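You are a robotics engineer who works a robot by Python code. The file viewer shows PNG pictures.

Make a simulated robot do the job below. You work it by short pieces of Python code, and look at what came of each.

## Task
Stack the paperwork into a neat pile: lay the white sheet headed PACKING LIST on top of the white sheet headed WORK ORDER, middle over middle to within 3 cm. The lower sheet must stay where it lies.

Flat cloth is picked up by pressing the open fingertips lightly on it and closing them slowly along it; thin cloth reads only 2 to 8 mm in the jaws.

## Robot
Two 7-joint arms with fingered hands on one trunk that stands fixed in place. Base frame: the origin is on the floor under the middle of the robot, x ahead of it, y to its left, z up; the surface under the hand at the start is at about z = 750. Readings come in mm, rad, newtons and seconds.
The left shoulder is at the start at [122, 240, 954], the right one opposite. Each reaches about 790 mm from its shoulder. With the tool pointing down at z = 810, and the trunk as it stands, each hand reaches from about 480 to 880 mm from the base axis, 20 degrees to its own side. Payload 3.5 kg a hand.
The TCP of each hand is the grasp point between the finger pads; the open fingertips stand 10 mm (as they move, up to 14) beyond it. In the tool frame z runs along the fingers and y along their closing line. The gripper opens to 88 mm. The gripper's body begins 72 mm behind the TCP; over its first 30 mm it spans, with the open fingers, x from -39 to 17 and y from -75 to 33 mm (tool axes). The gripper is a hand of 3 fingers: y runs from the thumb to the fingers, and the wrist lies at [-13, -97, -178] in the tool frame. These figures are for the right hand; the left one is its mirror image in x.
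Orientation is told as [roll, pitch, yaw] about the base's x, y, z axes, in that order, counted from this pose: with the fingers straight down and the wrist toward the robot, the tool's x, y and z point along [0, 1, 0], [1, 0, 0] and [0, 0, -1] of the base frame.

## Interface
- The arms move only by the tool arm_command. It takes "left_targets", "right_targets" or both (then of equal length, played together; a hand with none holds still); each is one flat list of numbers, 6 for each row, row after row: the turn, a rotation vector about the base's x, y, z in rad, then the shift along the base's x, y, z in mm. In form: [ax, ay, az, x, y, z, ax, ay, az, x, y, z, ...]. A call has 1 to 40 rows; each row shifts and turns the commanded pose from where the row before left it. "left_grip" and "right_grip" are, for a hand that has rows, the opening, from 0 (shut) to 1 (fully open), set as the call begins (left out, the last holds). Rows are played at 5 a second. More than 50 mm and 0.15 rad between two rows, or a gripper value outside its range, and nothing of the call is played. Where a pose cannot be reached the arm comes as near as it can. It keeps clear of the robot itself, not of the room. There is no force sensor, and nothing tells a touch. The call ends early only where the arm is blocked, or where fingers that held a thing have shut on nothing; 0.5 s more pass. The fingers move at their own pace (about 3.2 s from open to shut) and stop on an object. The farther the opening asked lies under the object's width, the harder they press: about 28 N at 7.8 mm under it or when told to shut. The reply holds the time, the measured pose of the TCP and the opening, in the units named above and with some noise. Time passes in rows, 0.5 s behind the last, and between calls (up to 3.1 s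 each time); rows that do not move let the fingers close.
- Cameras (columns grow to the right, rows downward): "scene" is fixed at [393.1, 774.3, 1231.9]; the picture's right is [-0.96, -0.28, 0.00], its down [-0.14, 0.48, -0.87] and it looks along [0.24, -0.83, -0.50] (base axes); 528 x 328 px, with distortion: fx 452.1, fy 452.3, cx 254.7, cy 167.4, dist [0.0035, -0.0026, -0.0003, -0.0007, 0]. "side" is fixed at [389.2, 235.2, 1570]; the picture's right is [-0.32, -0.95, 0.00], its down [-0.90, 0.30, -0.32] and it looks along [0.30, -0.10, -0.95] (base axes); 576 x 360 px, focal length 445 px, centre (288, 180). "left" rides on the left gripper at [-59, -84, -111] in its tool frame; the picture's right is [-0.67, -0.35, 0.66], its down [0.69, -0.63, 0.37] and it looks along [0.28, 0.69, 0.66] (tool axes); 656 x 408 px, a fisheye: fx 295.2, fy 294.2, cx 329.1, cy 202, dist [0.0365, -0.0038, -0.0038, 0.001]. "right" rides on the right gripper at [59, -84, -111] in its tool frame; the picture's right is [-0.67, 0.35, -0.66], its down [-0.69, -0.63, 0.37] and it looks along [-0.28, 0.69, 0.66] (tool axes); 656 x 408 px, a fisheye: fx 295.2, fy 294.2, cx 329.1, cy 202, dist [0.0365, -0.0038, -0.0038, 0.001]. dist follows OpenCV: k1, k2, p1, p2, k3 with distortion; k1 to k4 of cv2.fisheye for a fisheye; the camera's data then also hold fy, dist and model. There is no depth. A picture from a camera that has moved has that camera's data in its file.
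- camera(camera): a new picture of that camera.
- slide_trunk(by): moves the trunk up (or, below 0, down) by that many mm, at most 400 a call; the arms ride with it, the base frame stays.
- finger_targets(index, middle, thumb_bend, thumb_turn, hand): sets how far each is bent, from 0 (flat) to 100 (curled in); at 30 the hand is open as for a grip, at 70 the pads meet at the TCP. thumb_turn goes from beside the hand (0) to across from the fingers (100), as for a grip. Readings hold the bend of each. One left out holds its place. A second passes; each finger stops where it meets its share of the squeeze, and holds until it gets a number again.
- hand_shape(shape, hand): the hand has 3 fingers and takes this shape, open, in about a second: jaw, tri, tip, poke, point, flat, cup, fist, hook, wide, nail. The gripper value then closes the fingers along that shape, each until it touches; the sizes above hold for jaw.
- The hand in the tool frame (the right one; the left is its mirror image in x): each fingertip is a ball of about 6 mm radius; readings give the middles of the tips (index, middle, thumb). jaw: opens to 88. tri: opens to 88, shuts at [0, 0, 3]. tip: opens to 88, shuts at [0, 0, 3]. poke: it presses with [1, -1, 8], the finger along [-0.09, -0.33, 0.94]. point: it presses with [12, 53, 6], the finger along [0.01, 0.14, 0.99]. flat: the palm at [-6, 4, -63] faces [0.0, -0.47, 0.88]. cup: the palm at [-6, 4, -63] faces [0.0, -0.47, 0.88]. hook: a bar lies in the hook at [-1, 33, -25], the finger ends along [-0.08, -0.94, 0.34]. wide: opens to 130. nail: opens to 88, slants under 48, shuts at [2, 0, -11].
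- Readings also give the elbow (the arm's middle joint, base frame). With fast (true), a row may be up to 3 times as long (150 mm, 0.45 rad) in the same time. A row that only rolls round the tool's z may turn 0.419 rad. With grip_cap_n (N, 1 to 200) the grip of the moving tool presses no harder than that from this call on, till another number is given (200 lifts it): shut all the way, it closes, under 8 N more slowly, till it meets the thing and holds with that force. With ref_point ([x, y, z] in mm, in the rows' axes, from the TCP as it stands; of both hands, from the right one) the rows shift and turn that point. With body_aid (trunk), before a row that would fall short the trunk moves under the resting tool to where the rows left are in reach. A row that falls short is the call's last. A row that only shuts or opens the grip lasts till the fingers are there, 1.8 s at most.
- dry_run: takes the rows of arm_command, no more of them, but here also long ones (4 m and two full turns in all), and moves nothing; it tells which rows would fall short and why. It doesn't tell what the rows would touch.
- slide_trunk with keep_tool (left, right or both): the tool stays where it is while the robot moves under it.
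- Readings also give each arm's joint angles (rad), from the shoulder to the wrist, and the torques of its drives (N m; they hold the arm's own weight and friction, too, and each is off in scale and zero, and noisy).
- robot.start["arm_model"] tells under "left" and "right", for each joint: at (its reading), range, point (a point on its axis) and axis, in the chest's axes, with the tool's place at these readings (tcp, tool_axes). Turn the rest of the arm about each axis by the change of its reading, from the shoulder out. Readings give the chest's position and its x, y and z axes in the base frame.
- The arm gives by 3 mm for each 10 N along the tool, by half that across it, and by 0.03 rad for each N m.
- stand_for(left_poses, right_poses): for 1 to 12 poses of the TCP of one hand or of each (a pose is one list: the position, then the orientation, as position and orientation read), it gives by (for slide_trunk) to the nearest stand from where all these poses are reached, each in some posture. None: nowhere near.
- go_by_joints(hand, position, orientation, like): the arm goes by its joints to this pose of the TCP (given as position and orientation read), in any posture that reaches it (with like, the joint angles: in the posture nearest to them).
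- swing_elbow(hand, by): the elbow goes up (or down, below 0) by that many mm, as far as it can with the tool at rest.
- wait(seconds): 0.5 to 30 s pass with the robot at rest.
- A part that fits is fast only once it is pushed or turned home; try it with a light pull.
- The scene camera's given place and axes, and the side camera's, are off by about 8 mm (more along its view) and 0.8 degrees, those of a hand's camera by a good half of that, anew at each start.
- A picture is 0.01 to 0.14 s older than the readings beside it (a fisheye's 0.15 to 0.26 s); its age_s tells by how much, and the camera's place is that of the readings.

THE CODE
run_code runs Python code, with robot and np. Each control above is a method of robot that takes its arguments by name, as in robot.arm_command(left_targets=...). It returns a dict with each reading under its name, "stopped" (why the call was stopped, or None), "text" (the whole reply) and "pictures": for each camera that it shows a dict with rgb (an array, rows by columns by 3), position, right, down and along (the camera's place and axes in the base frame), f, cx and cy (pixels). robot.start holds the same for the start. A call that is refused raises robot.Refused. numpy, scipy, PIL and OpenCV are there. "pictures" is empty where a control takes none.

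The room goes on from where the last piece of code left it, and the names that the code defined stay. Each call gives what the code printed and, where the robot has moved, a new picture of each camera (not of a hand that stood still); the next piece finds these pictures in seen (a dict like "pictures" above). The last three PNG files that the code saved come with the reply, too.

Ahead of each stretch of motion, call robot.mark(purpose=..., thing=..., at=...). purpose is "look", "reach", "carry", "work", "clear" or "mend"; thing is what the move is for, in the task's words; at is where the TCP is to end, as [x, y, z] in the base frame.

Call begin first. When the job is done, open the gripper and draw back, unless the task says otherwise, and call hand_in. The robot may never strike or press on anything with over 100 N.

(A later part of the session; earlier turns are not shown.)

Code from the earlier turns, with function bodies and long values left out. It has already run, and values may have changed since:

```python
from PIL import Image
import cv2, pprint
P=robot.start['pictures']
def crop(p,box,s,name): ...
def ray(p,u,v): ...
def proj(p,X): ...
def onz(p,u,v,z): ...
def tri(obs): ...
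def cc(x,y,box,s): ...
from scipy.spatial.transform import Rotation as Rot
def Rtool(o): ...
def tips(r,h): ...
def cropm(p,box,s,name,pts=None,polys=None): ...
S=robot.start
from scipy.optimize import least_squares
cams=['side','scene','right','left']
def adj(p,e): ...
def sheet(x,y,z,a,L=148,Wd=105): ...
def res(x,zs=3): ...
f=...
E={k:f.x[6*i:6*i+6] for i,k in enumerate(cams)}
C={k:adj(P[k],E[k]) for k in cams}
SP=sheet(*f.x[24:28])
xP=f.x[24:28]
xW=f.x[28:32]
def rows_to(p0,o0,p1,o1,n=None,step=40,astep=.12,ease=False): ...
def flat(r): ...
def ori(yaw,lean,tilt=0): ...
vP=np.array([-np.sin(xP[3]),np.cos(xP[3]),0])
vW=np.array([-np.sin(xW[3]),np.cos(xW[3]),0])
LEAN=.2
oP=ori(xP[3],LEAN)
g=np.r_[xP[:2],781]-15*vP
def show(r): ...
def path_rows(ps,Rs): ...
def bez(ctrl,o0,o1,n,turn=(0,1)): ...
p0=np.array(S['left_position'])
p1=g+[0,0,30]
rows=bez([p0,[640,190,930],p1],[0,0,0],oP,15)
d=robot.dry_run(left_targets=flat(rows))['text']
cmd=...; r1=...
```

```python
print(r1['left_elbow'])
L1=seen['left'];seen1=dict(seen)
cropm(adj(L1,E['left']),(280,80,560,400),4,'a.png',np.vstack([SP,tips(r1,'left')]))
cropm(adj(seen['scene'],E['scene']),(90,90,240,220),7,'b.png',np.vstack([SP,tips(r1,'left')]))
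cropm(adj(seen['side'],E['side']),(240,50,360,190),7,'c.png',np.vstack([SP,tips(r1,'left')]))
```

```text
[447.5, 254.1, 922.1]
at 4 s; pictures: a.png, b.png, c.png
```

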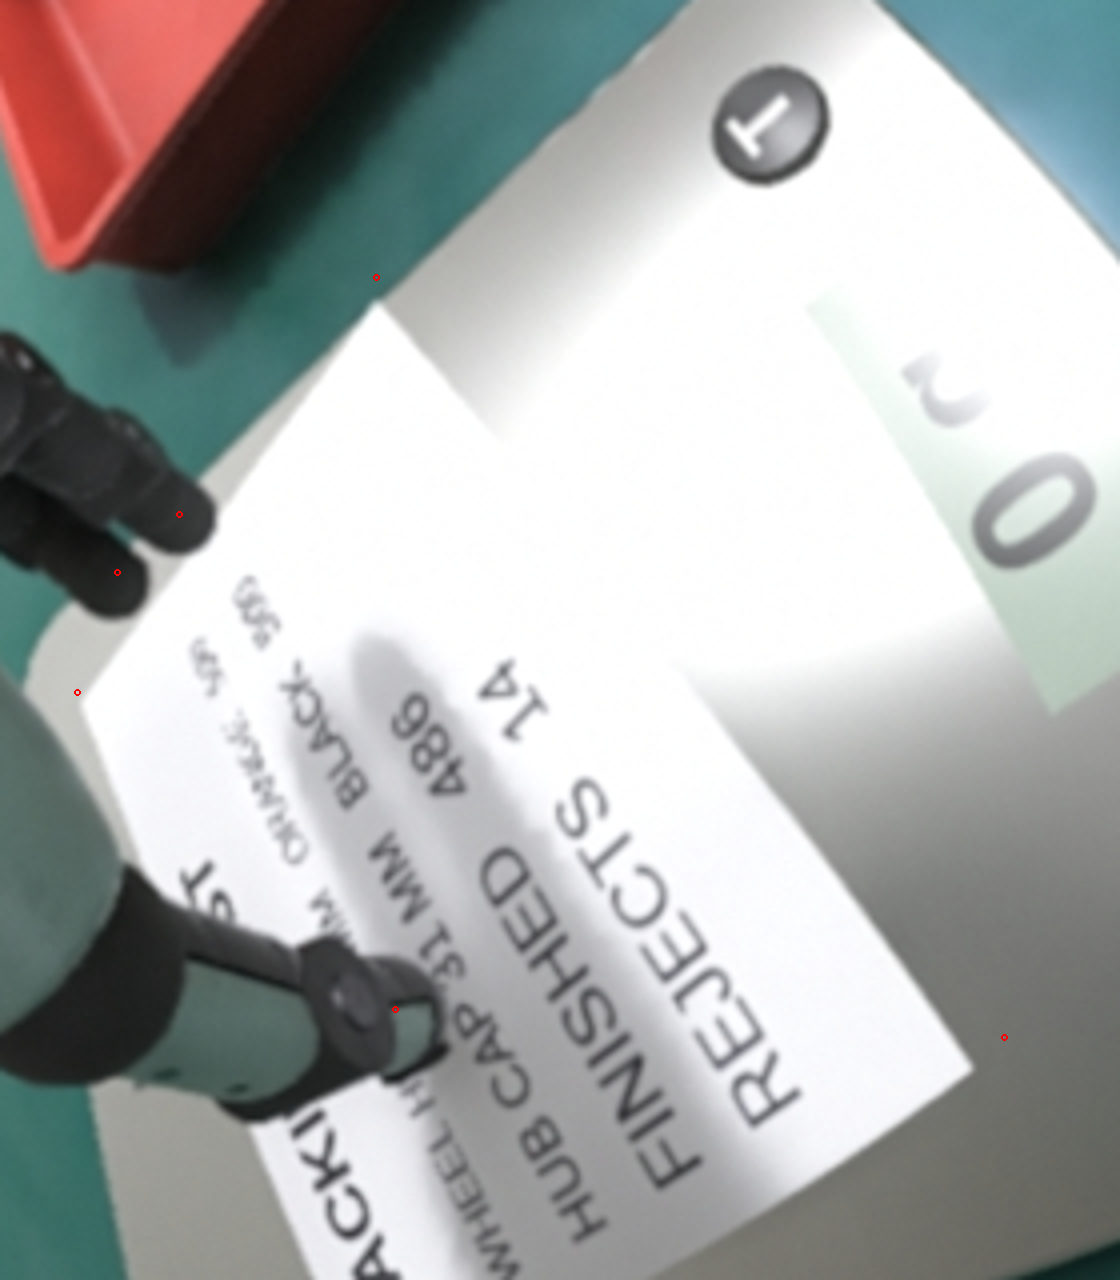

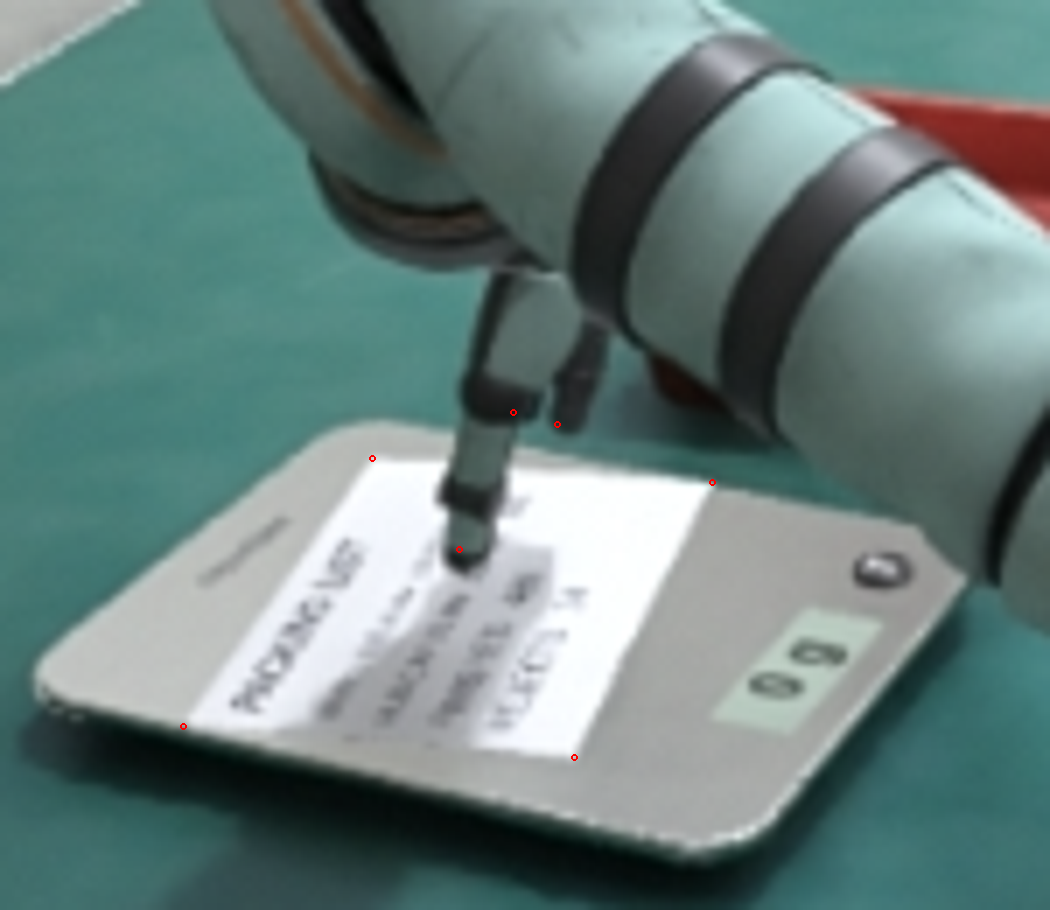

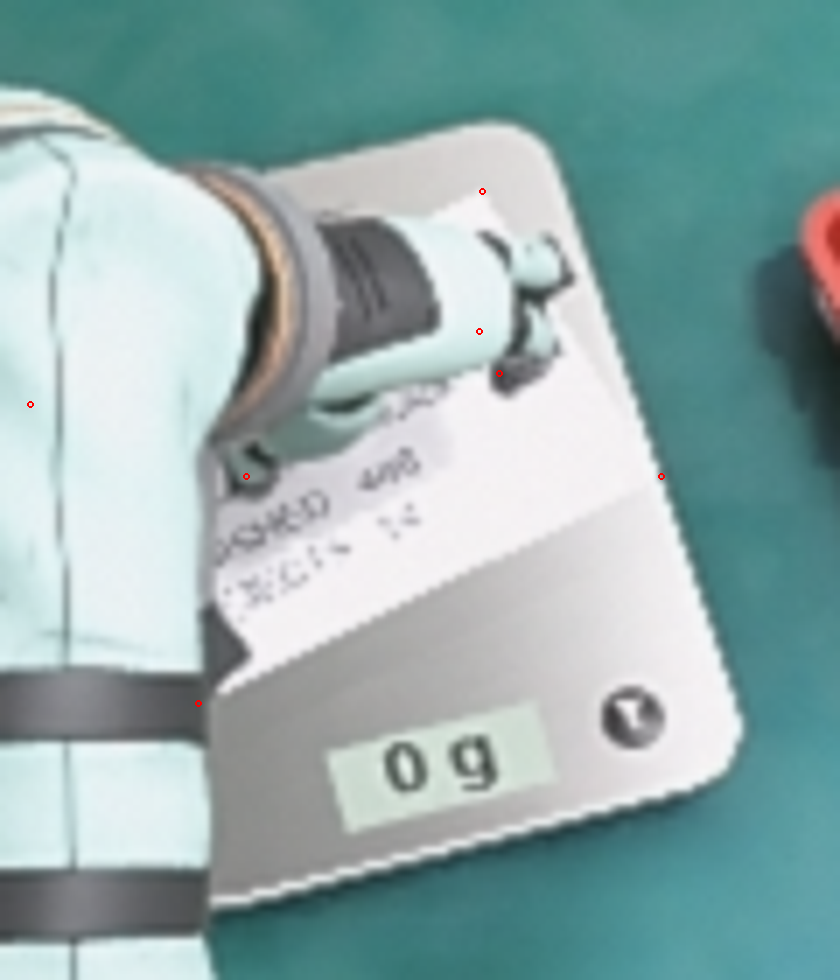

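```python
o2=[None]+[cc(*q,(280,80),4) for q in [(80,700),(379,299),(975,1070)]]
b2=cc(771,124,(280,80),4)
T1=tips(r1,'left')
tip2=[('left',0,cc(180,517,(280,80),4),1.5),('left',1,cc(112,582,(280,80),4),1.5),('scene',0,cc(568,412,(90,90),7),1.),('scene',2,cc(465,548,(90,90),7),1.),('side',0,cc(510,376,(240,50),7),1.)]
def res2(x,zs):
    r=list(res(x[:34],zs))
    e=x[34:40]; r+=list(e/np.array([.8,.8,.8,.004,.004,.004]))
    c=adj(L1,x[18:24]+e)
    pr=proj(c,sheet(*x[24:28]))
    for j in (1,2,3): r+=list((pr[j]-o2[j])/.5)
    r+=list((proj(c,[x[32],x[33],x[26]])[0]-b2)/1.5)
    CC={'left':c,'side':adj(P['side'],x[:6]),'scene':adj(P['scene'],x[6:12])}
    for k,j,uv,s in tip2: r+=list((proj(CC[k],T1[j])[0]-uv)/s)
    return np.array(r)
for zs in (100,2):
    f2=least_squares(res2,np.r_[f.x,np.zeros(6)],x_scale='jac',args=(zs,))
    sd=np.sqrt(np.diag(np.linalg.inv(f2.jac.T@f2.jac)))
    with np.printoptions(precision=3): print(f2.cost,f2.x[:24].reshape(4,6),f2.x[24:],sd[24:34],sep='\n')
E={k:f2.x[6*i:6*i+6] for i,k in enumerate(cams)}
C={k:adj(P[k],E[k]) for k in cams}
xP=f2.x[24:28];xW=f2.x[28:32];SP=sheet(*xP);SW=sheet(*xW)
```

```text
30.429438835745245
[[ 2.061  0.655  0.085 -0.     0.001  0.004]
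 [ 8.349  0.775 -4.843 -0.007  0.006 -0.011]
 [-2.403 -1.196  1.247 -0.002 -0.004 -0.001]
 [-1.863 -3.637  6.577 -0.008 -0.     0.001]]
[776.933  98.835 769.663  -1.414 639.198 328.783 751.87   -0.578 670.002
  51.172   0.339  -0.618  -0.49   -0.003  -0.002  -0.007]
[0.735 0.781 0.891 0.003 0.896 0.707 1.018 0.003 0.816 0.89 ]
30.61566144635103
[[ 2.031  0.674  0.29  -0.     0.001  0.004]
 [ 8.217  0.849 -4.929 -0.007  0.006 -0.011]
 [-2.465 -1.153  1.467 -0.002 -0.004 -0.001]
 [-1.849 -3.642  6.77  -0.008 -0.     0.001]]
[777.028  98.734 769.481  -1.414 639.328 328.706 751.588  -0.578 670.09
  51.064   0.327  -0.609  -0.479  -0.003  -0.002  -0.007]
[0.719 0.763 0.839 0.003 0.87  0.695 0.907 0.003 0.803 0.873]
at 4 s; pictures: none, as the robot has not moved
```

```python
oG=ori(xP[3],LEAN,-.025)
g=np.r_[xP[:2],777.3]-15*vP+[-.5,.5,0]
rows=bez([cmd,g],oP,oG,5)
robot.mark(purpose='reach',thing='white sheet headed PACKING LIST',at=[float(v) for v in g])
r2=robot.arm_command(left_targets=flat(rows));show(r2);cmd=g.copy();print(cmd,oG)
pp=r2['pictures'];print(pp.keys())
def cam(k): return robot.camera(camera=k)['pictures'][k]
cropm(cam('scene'),(90,100,240,220),7,'b.png')
```

```text
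stopped None
time 5.6
left_position [762.6, 94.8, 778.8]
left_orientation [0.201, -0.024, -1.417]
left_finger_gap 64.0
left_bend [41.0, 41.0, 41.0, 99.0]
left_fingertips [[-4.7, 37.5, 3.7], [8.3, 38.2, 3.6], [0.8, -38.6, 2.1]]
left_joint angles [1.639, 0.447, -0.312, 0.681, 1.67, -1.648, -0.686]
left_joint torques [14.14, 4.02, 1.85, 3.24, 0.0, 0.14, 0.01]
chest position [90.2, 0.6, 968.1]
tips [[764.5, 57.1, 775.1], [777.2, 58.4, 777.8], [757.9, 133.1, 776.0]]
[761.7  96.9 777.3] [np.float64(0.19999999999999996), np.float64(-0.02499999999999991), np.float64(-1.413701663507349)]
dict_keys([])
at 6 s; pictures: scene, left, side, b.png
```

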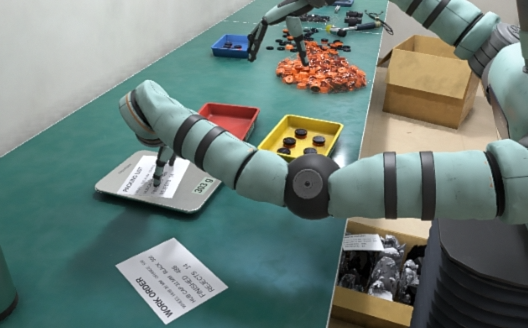

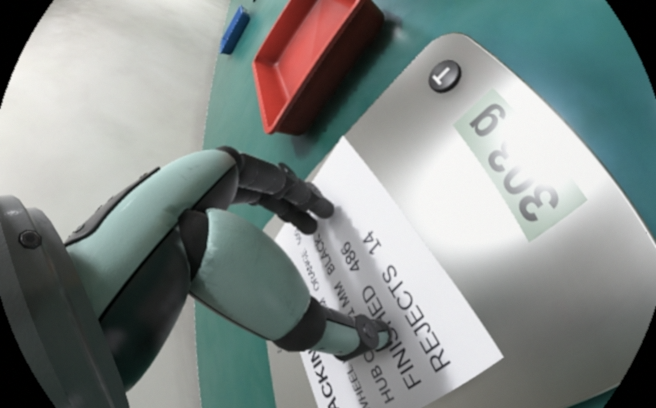

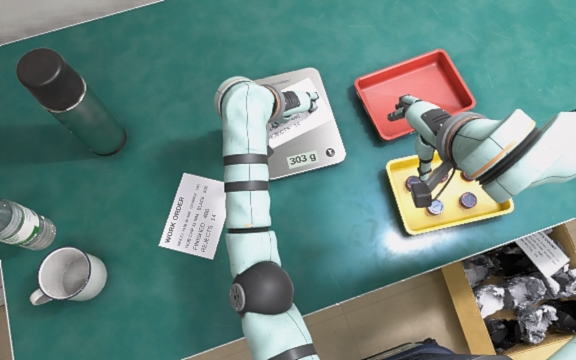

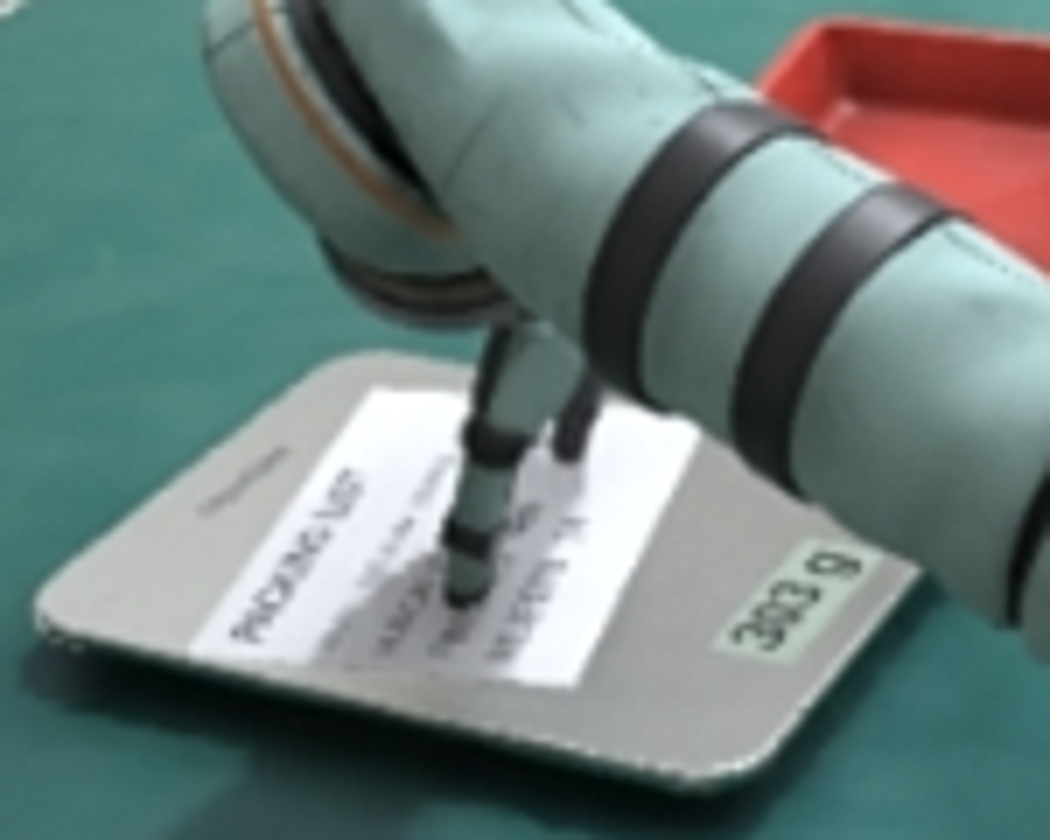

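```python
r3=robot.arm_command(left_targets=[0.]*12,left_grip=.38);show(r3)
cropm(cam('scene'),(90,100,240,220),7,'b.png')
cropm(cam('left'),(240,100,540,408),4,'a.png')
```

```text
stopped stopped in row 2 (left hand): the held thing left the tool; the commanded pose is now the measured one
time 7.9
left_position [763.2, 95.5, 779.7]
left_orientation [0.198, -0.027, -1.416]
left_finger_gap 35.6
left_bend [54.0, 55.0, 53.0, 100.0]
left_fingertips [[-5.8, 24.0, 3.4], [9.0, 22.4, 3.5], [0.0, -26.1, 1.6]]
left_joint angles [1.642, 0.447, -0.312, 0.681, 1.672, -1.651, -0.682]
left_joint torques [14.43, 4.14, 2.21, 3.22, 0.03, 0.05, -0.03]
chest position [90.7, 0.6, 967.9]
tips [[762.0, 70.9, 775.9], [776.1, 74.8, 778.6], [759.5, 121.3, 777.4]]
at 8 s; pictures: scene, left, side, b.png, a.png
```

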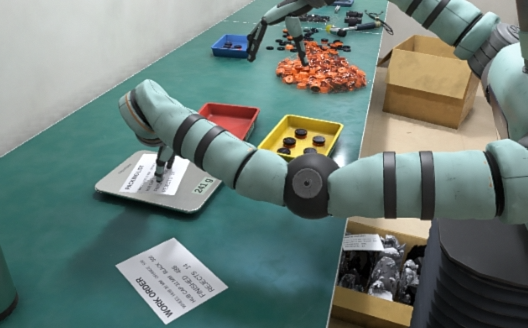

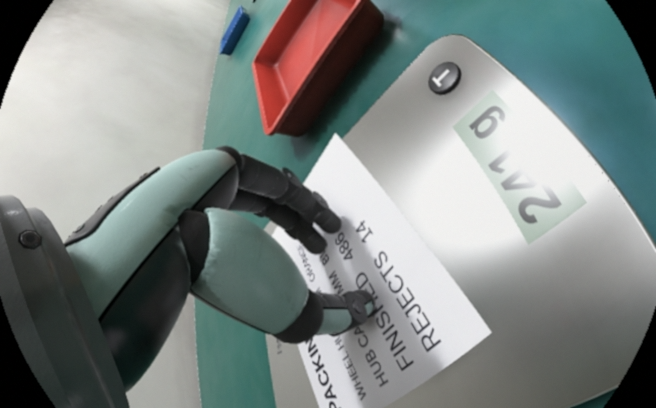

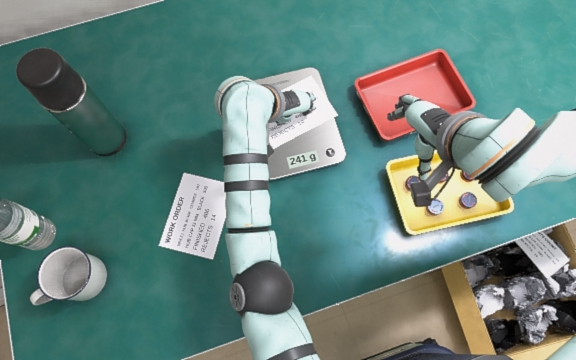

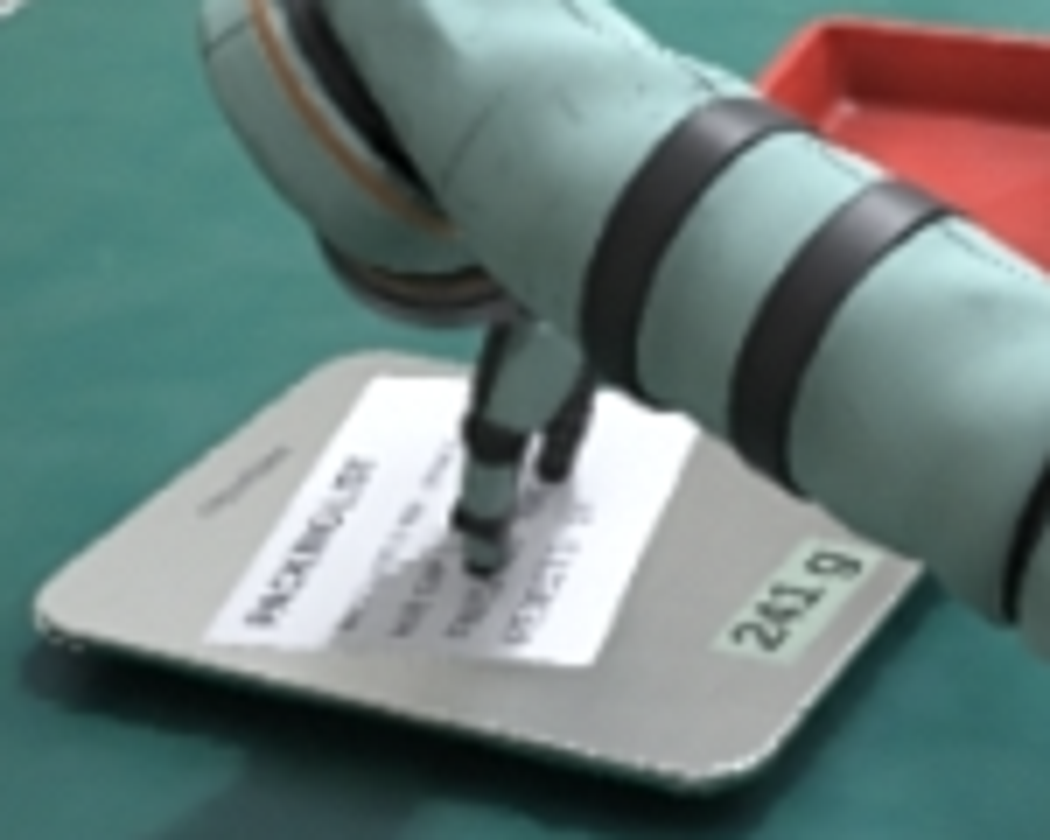

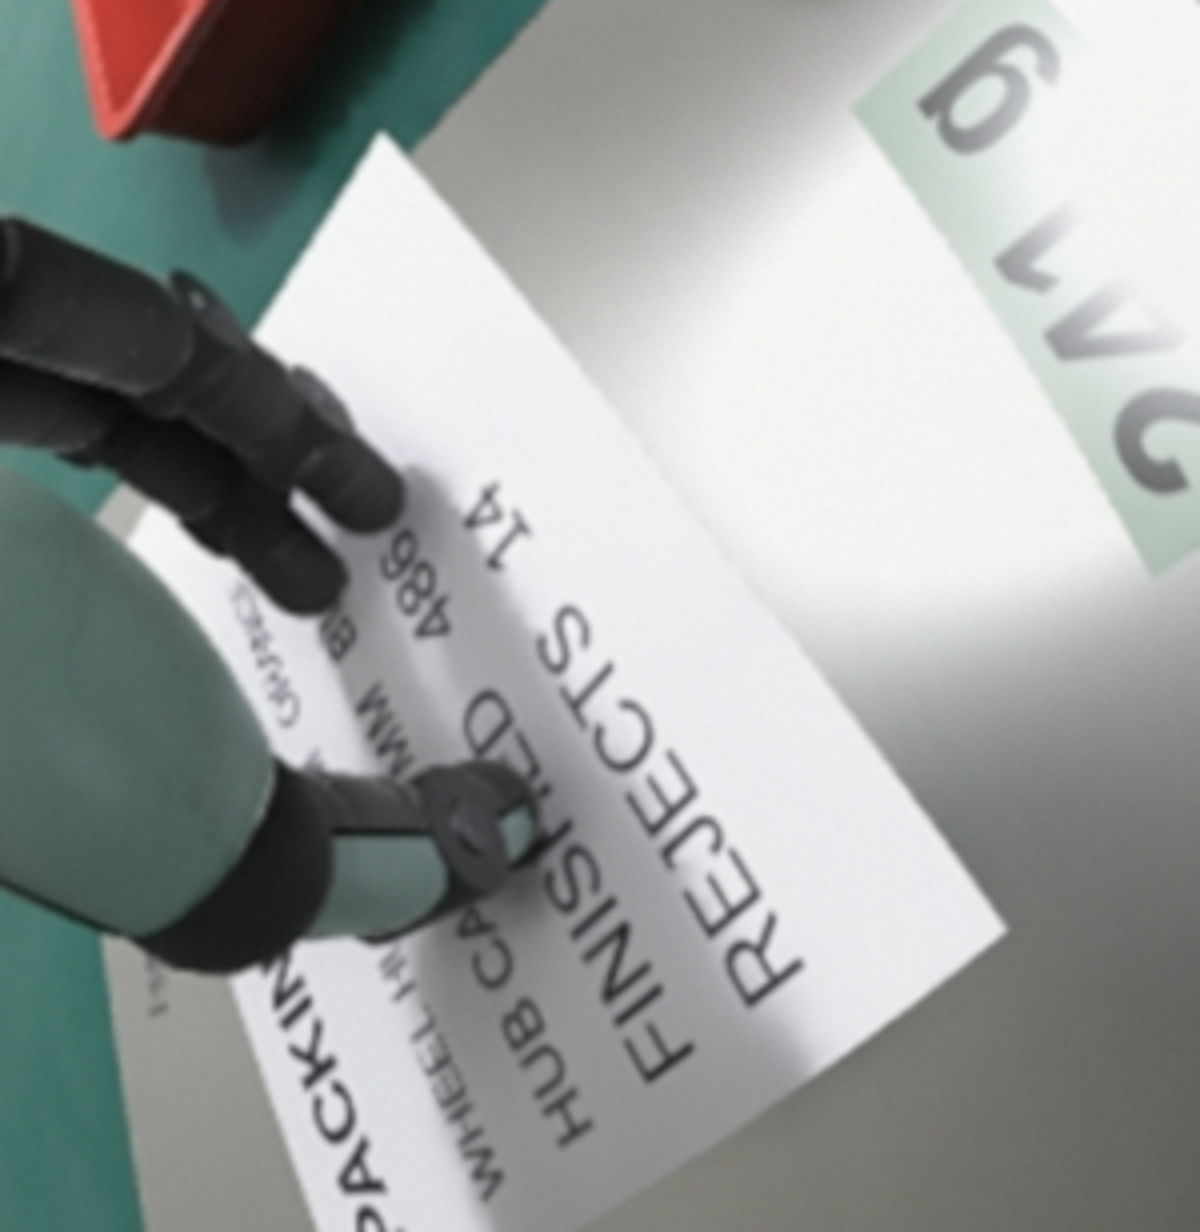

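```python
seen3=dict(seen)
EL=E['left']+f2.x[34:40]
cl=adj(seen['left'],EL)
for q in [(383,129),(1009,930),(600,400),(800,660)]:
    print(onz(cl,*cc(*q,(240,100),4),769.5))
cs=adj(seen['scene'],E['scene'])
for q in [(200,640),(372,378),(592,667)]:
    print(onz(cs,*cc(*q,(90,100),7),769.5))
print(SP)
def avg(k,n=6):
    ps=[cam(k) for _ in range(n)];q=dict(ps[0]);q['rgb']=np.mean([p['rgb'] for p in ps],0).round().astype(np.uint8)
    for a in('position','right','down','along'): q[a]=np.mean([p[a] for p in ps],0)
    return q
cropm(adj(seen['side'],E['side']),(250,55,360,185),8,'c.png',polys=[SP])
cropm(cl,(240,100,540,408),4,'a.png',polys=[SP])
cropm(cs,(90,130,240,220),8,'b.png',polys=[SP])
```

```text
[741.7   7.7 769.5]
[713.4 153.6 769.5]
[728.5  79.9 769.5]
[720.6 121.1 769.5]
[817.1 171.8 769.5]
[843.8  28.4 769.5]
[713.  152.9 769.5]
[[817.3 180.  769.5]
 [840.5  33.9 769.5]
 [736.8  17.4 769.5]
 [713.6 163.6 769.5]]
at 8 s; pictures: c.png, a.png, b.png
```

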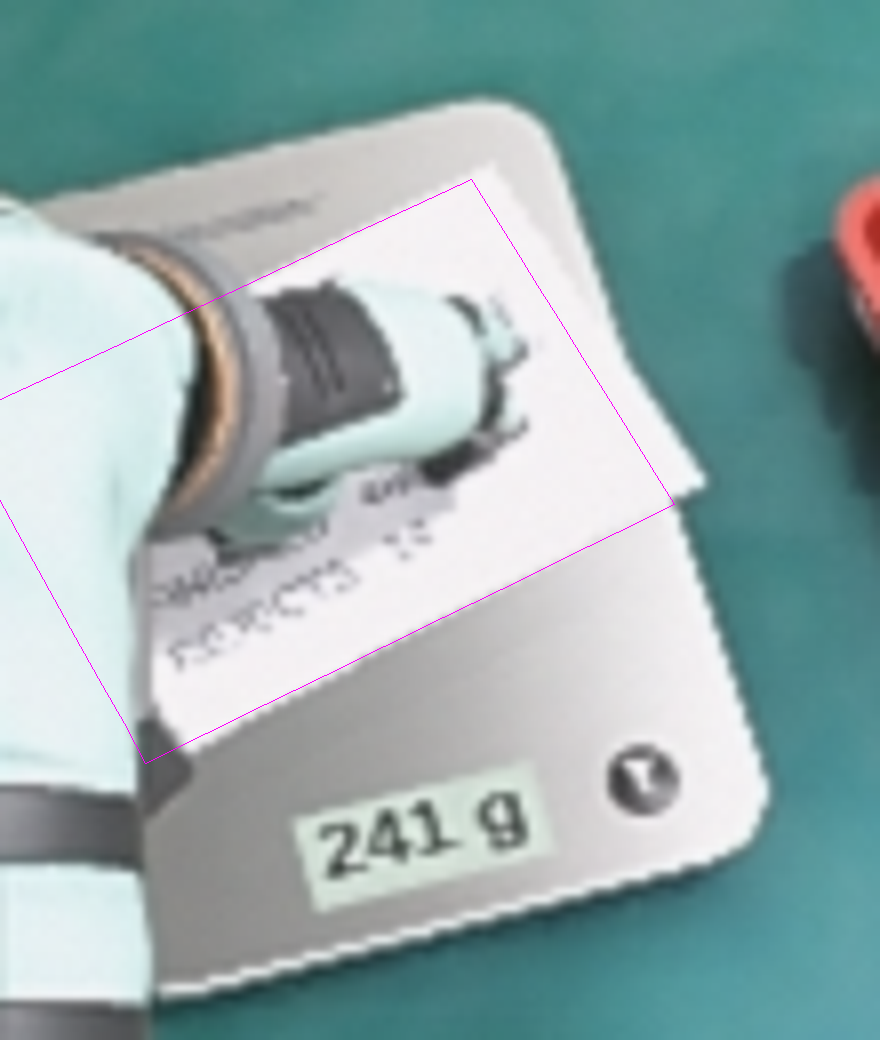

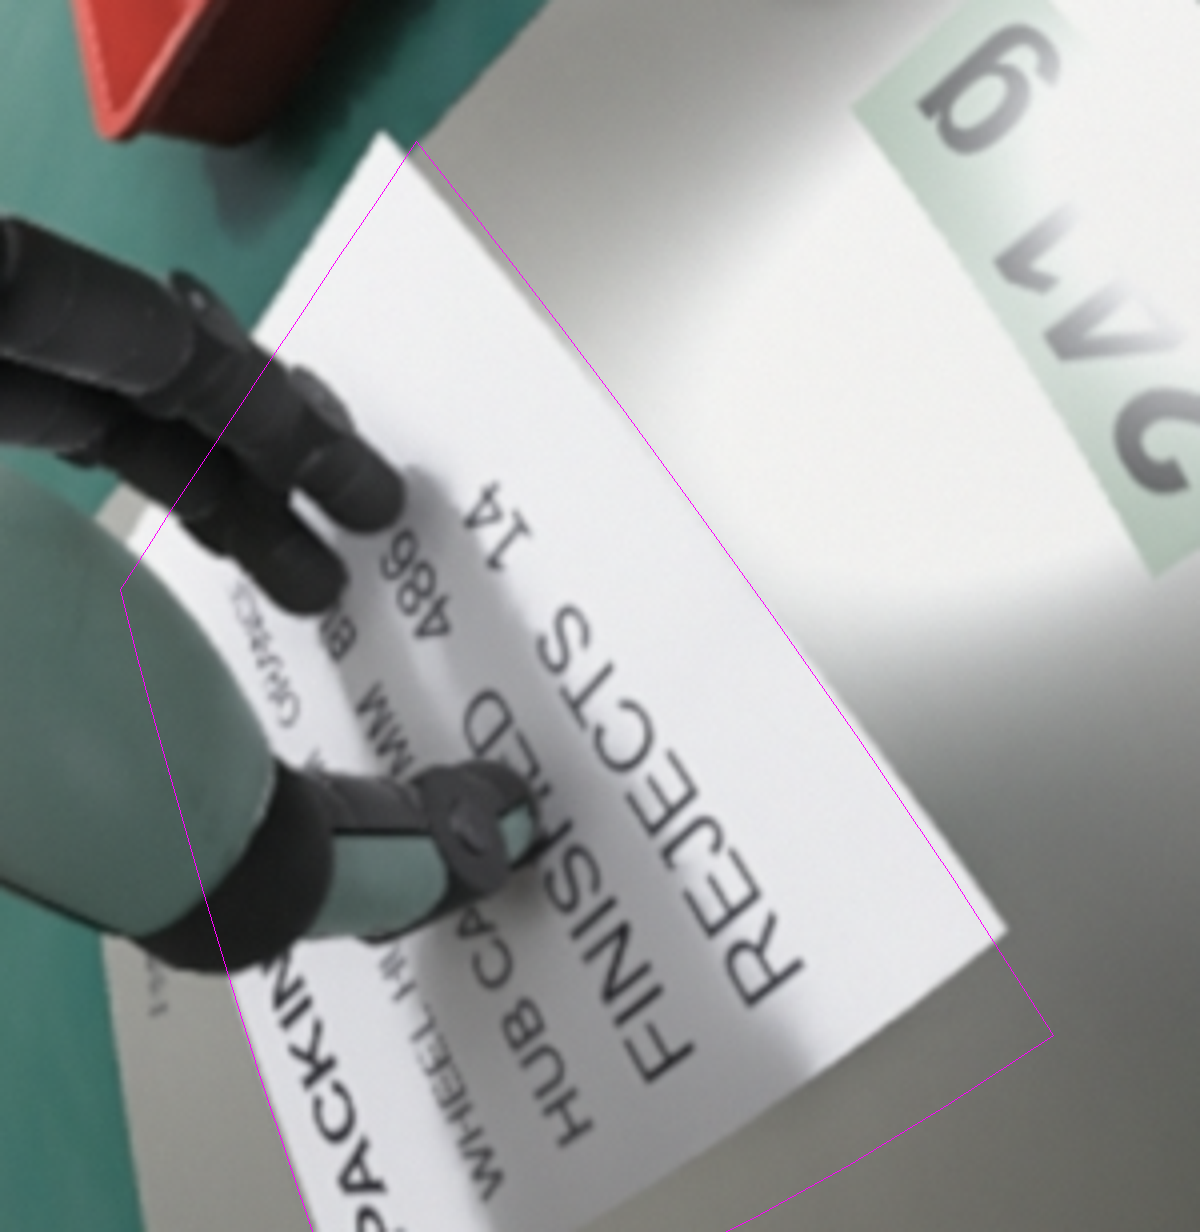

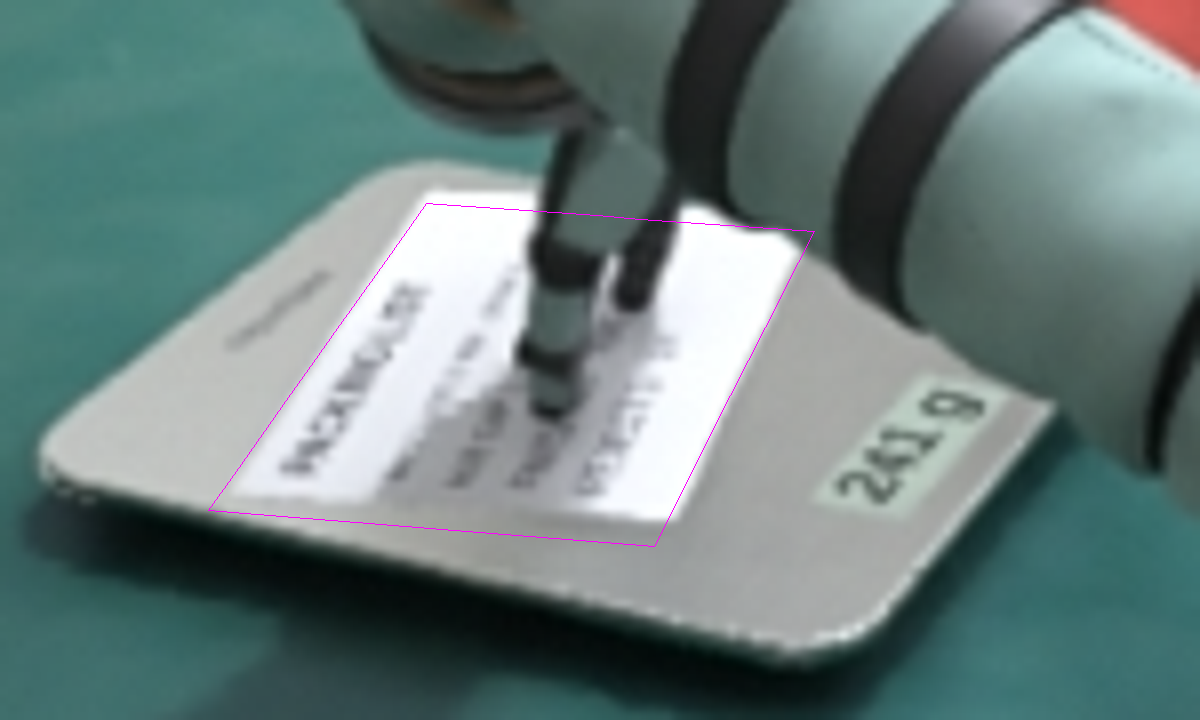

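```python
A=avg('left',8)
from scipy.ndimage import map_coordinates
def ortho(p,c,a,z,hx=95,hy=75,s=6):
    u=np.array([np.cos(a),np.sin(a),0]);v=np.array([-np.sin(a),np.cos(a),0])
    xs=np.arange(-hx,hx,1/s);ys=np.arange(hy,-hy,-1/s)
    X=np.r_[c[:2],z]+xs[None,:,None]*u+ys[:,None,None]*v
    uv=proj(p,X.reshape(-1,3)).reshape(len(ys),len(xs),2).astype(np.float32)
    return cv2.remap(p['rgb'],uv[...,0],uv[...,1],cv2.INTER_CUBIC)
o=ortho(adj(A,EL),[779,90],-1.38,769.5);Image.fromarray(o).save('a.png')
o=ortho(adj(L1,EL),xP,xP[3],769.5);Image.fromarray(o).save('b.png')
im=A['rgb'][110:408,270:520].astype(float);im=np.clip((im-200)*255/55,0,255).astype(np.uint8)
Image.fromarray(im).resize((1000,1192),Image.BICUBIC).save('c.png')
```

```text
at 8 s; pictures: a.png, b.png, c.png
```

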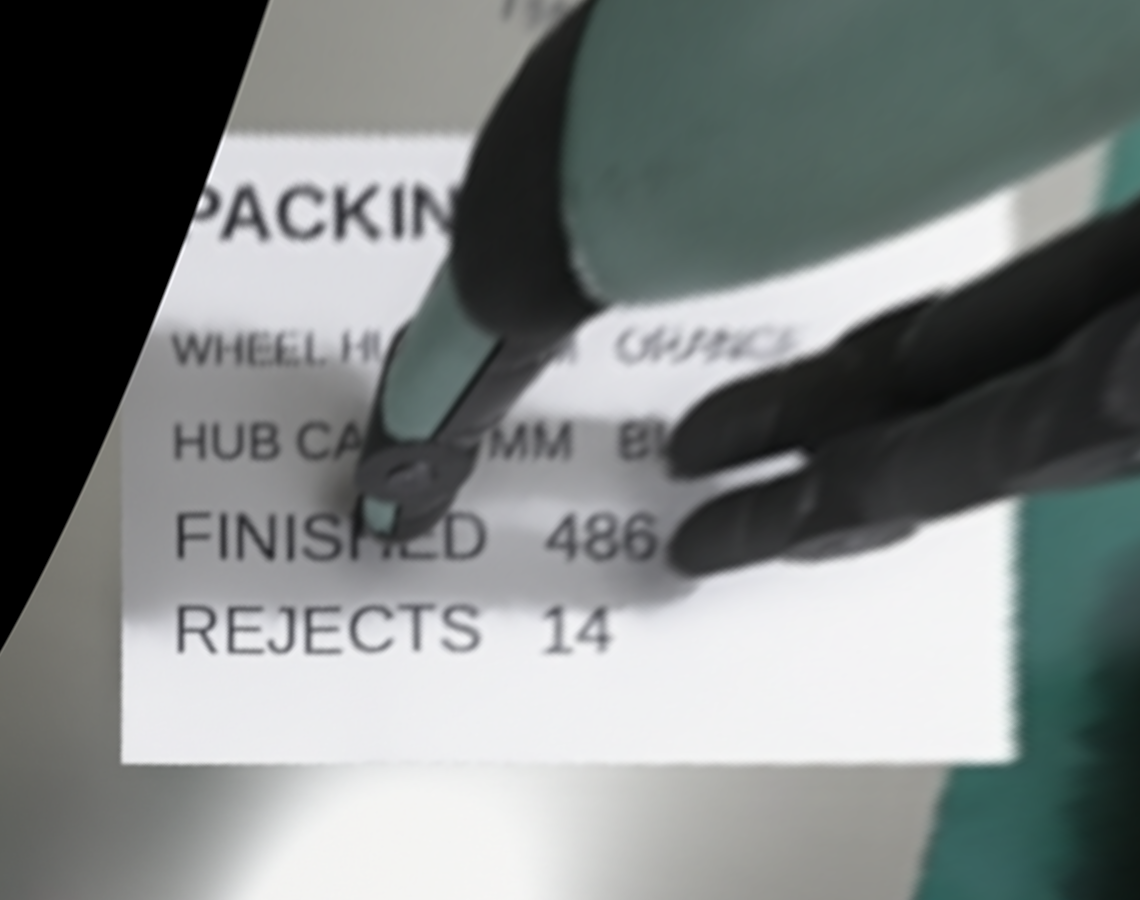

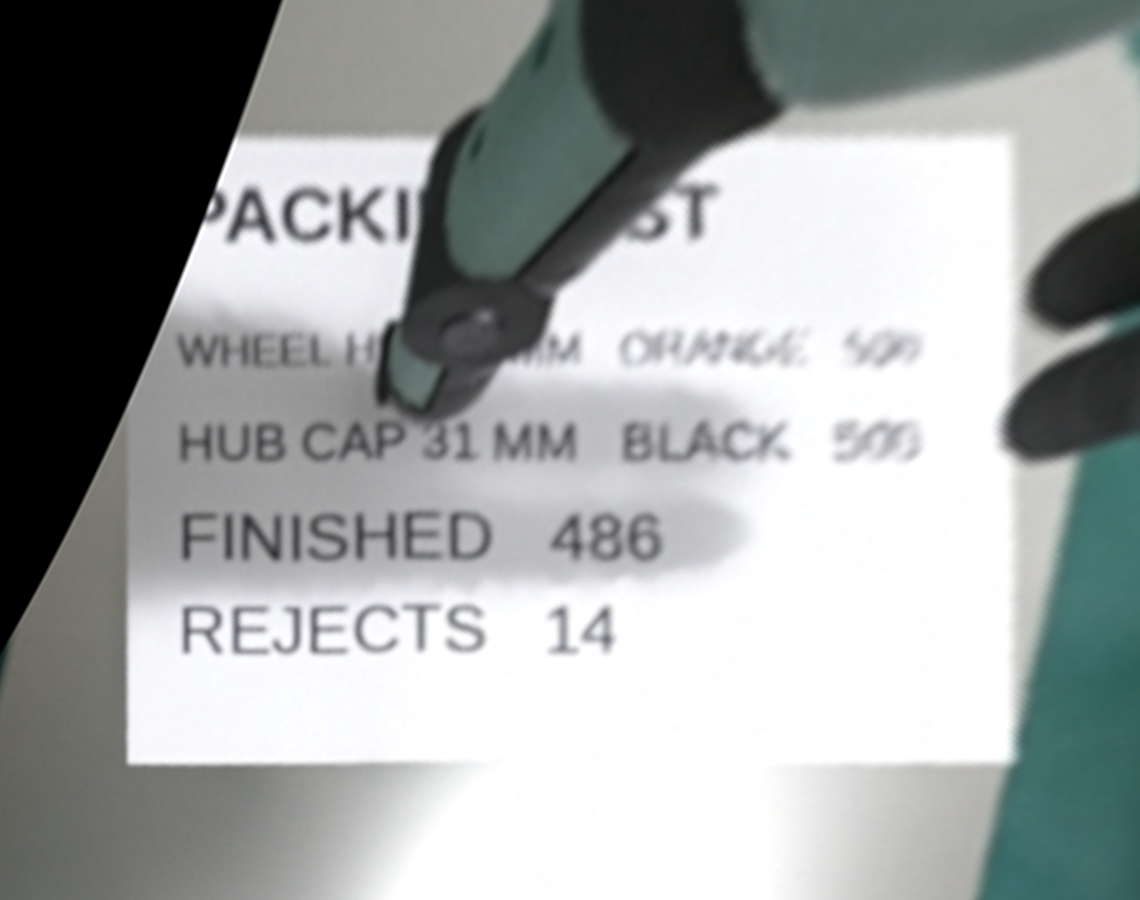

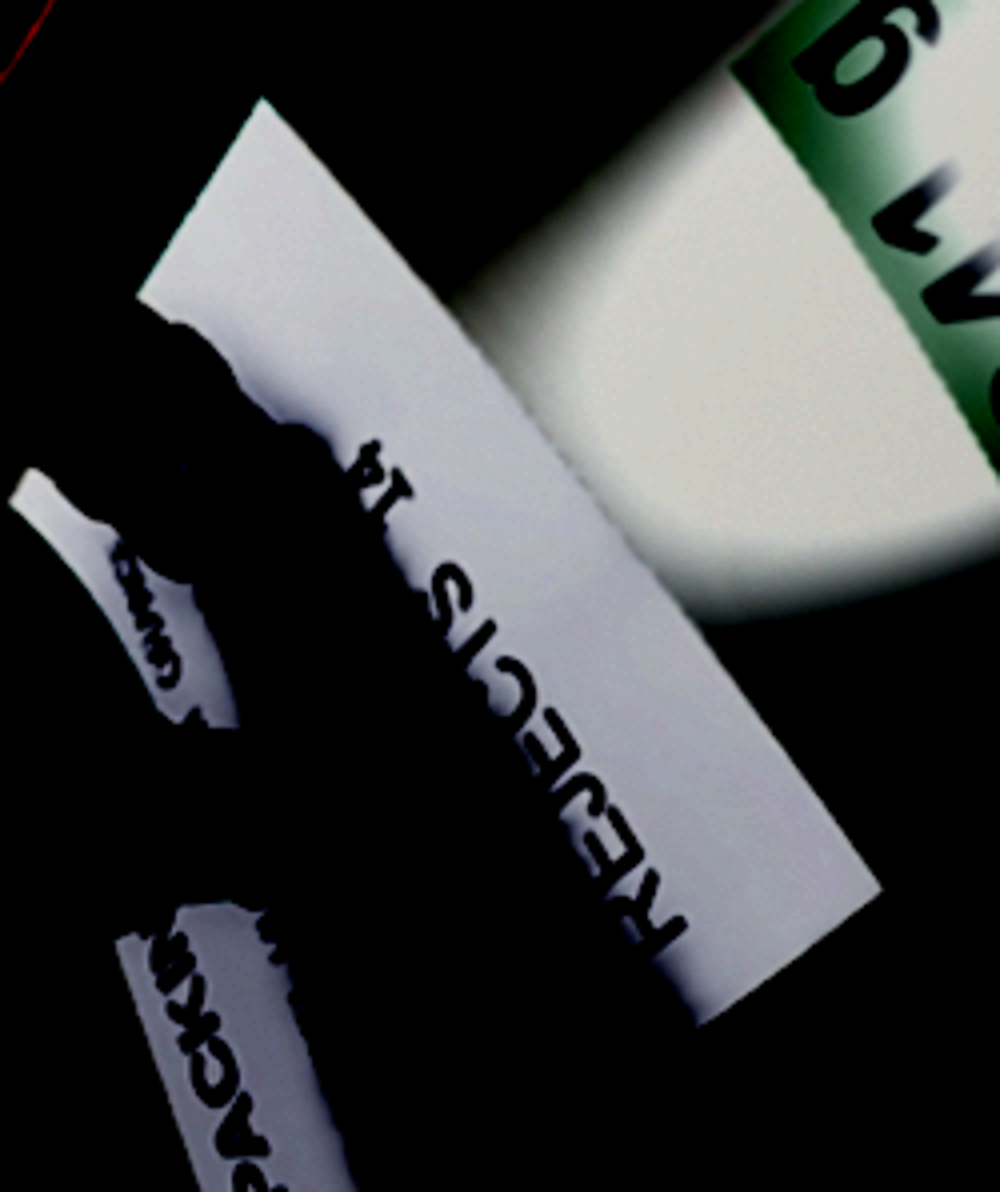

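```python
pts=[onz(C['side'],*cc(*q,(140,50),5),769) for q in [(497,205),(598,610),(655,648),(1005,565),(1031,520),(895,112),(850,86),(520,163)]]
print(np.array(pts))
def rect(c,a,L,W,z): return sheet(c[0],c[1],z,a,L,W)
SC=rect([758.5,101.5],-.083,218,168,769)
print(SC)
K=SC[0];aT=-.083-np.pi/4;dT=np.array([np.cos(aT),np.sin(aT),0])
cT=K+52*dT;ST=sheet(cT[0],cT[1],769.5,aT)
cur=np.array([779,90.2,769.5,-1.38])
cropm(adj(A,EL),(240,0,656,408),3,'a.png',polys=[SC,ST,sheet(*cur)])
cropm(C['side'],(140,50,360,270),5,'b.png',polys=[SC,ST,SW])
cropm(C['right'],(90,60,320,240),5,'c.png',polys=[SC,ST])
```

```text
[[857.  178.4 769. ]
 [676.8 193.  769. ]
 [655.1 177.3 769. ]
 [643.3  39.3 769. ]
 [657.4  23.  769. ]
 [845.1  10.  769. ]
 [862.8  23.4 769. ]
 [872.6 163.8 769. ]]
[[656.8 194.2 769. ]
 [874.1 176.2 769. ]
 [860.2   8.8 769. ]
 [642.9  26.8 769. ]]
at 8 s; pictures: a.png, b.png, c.png
```

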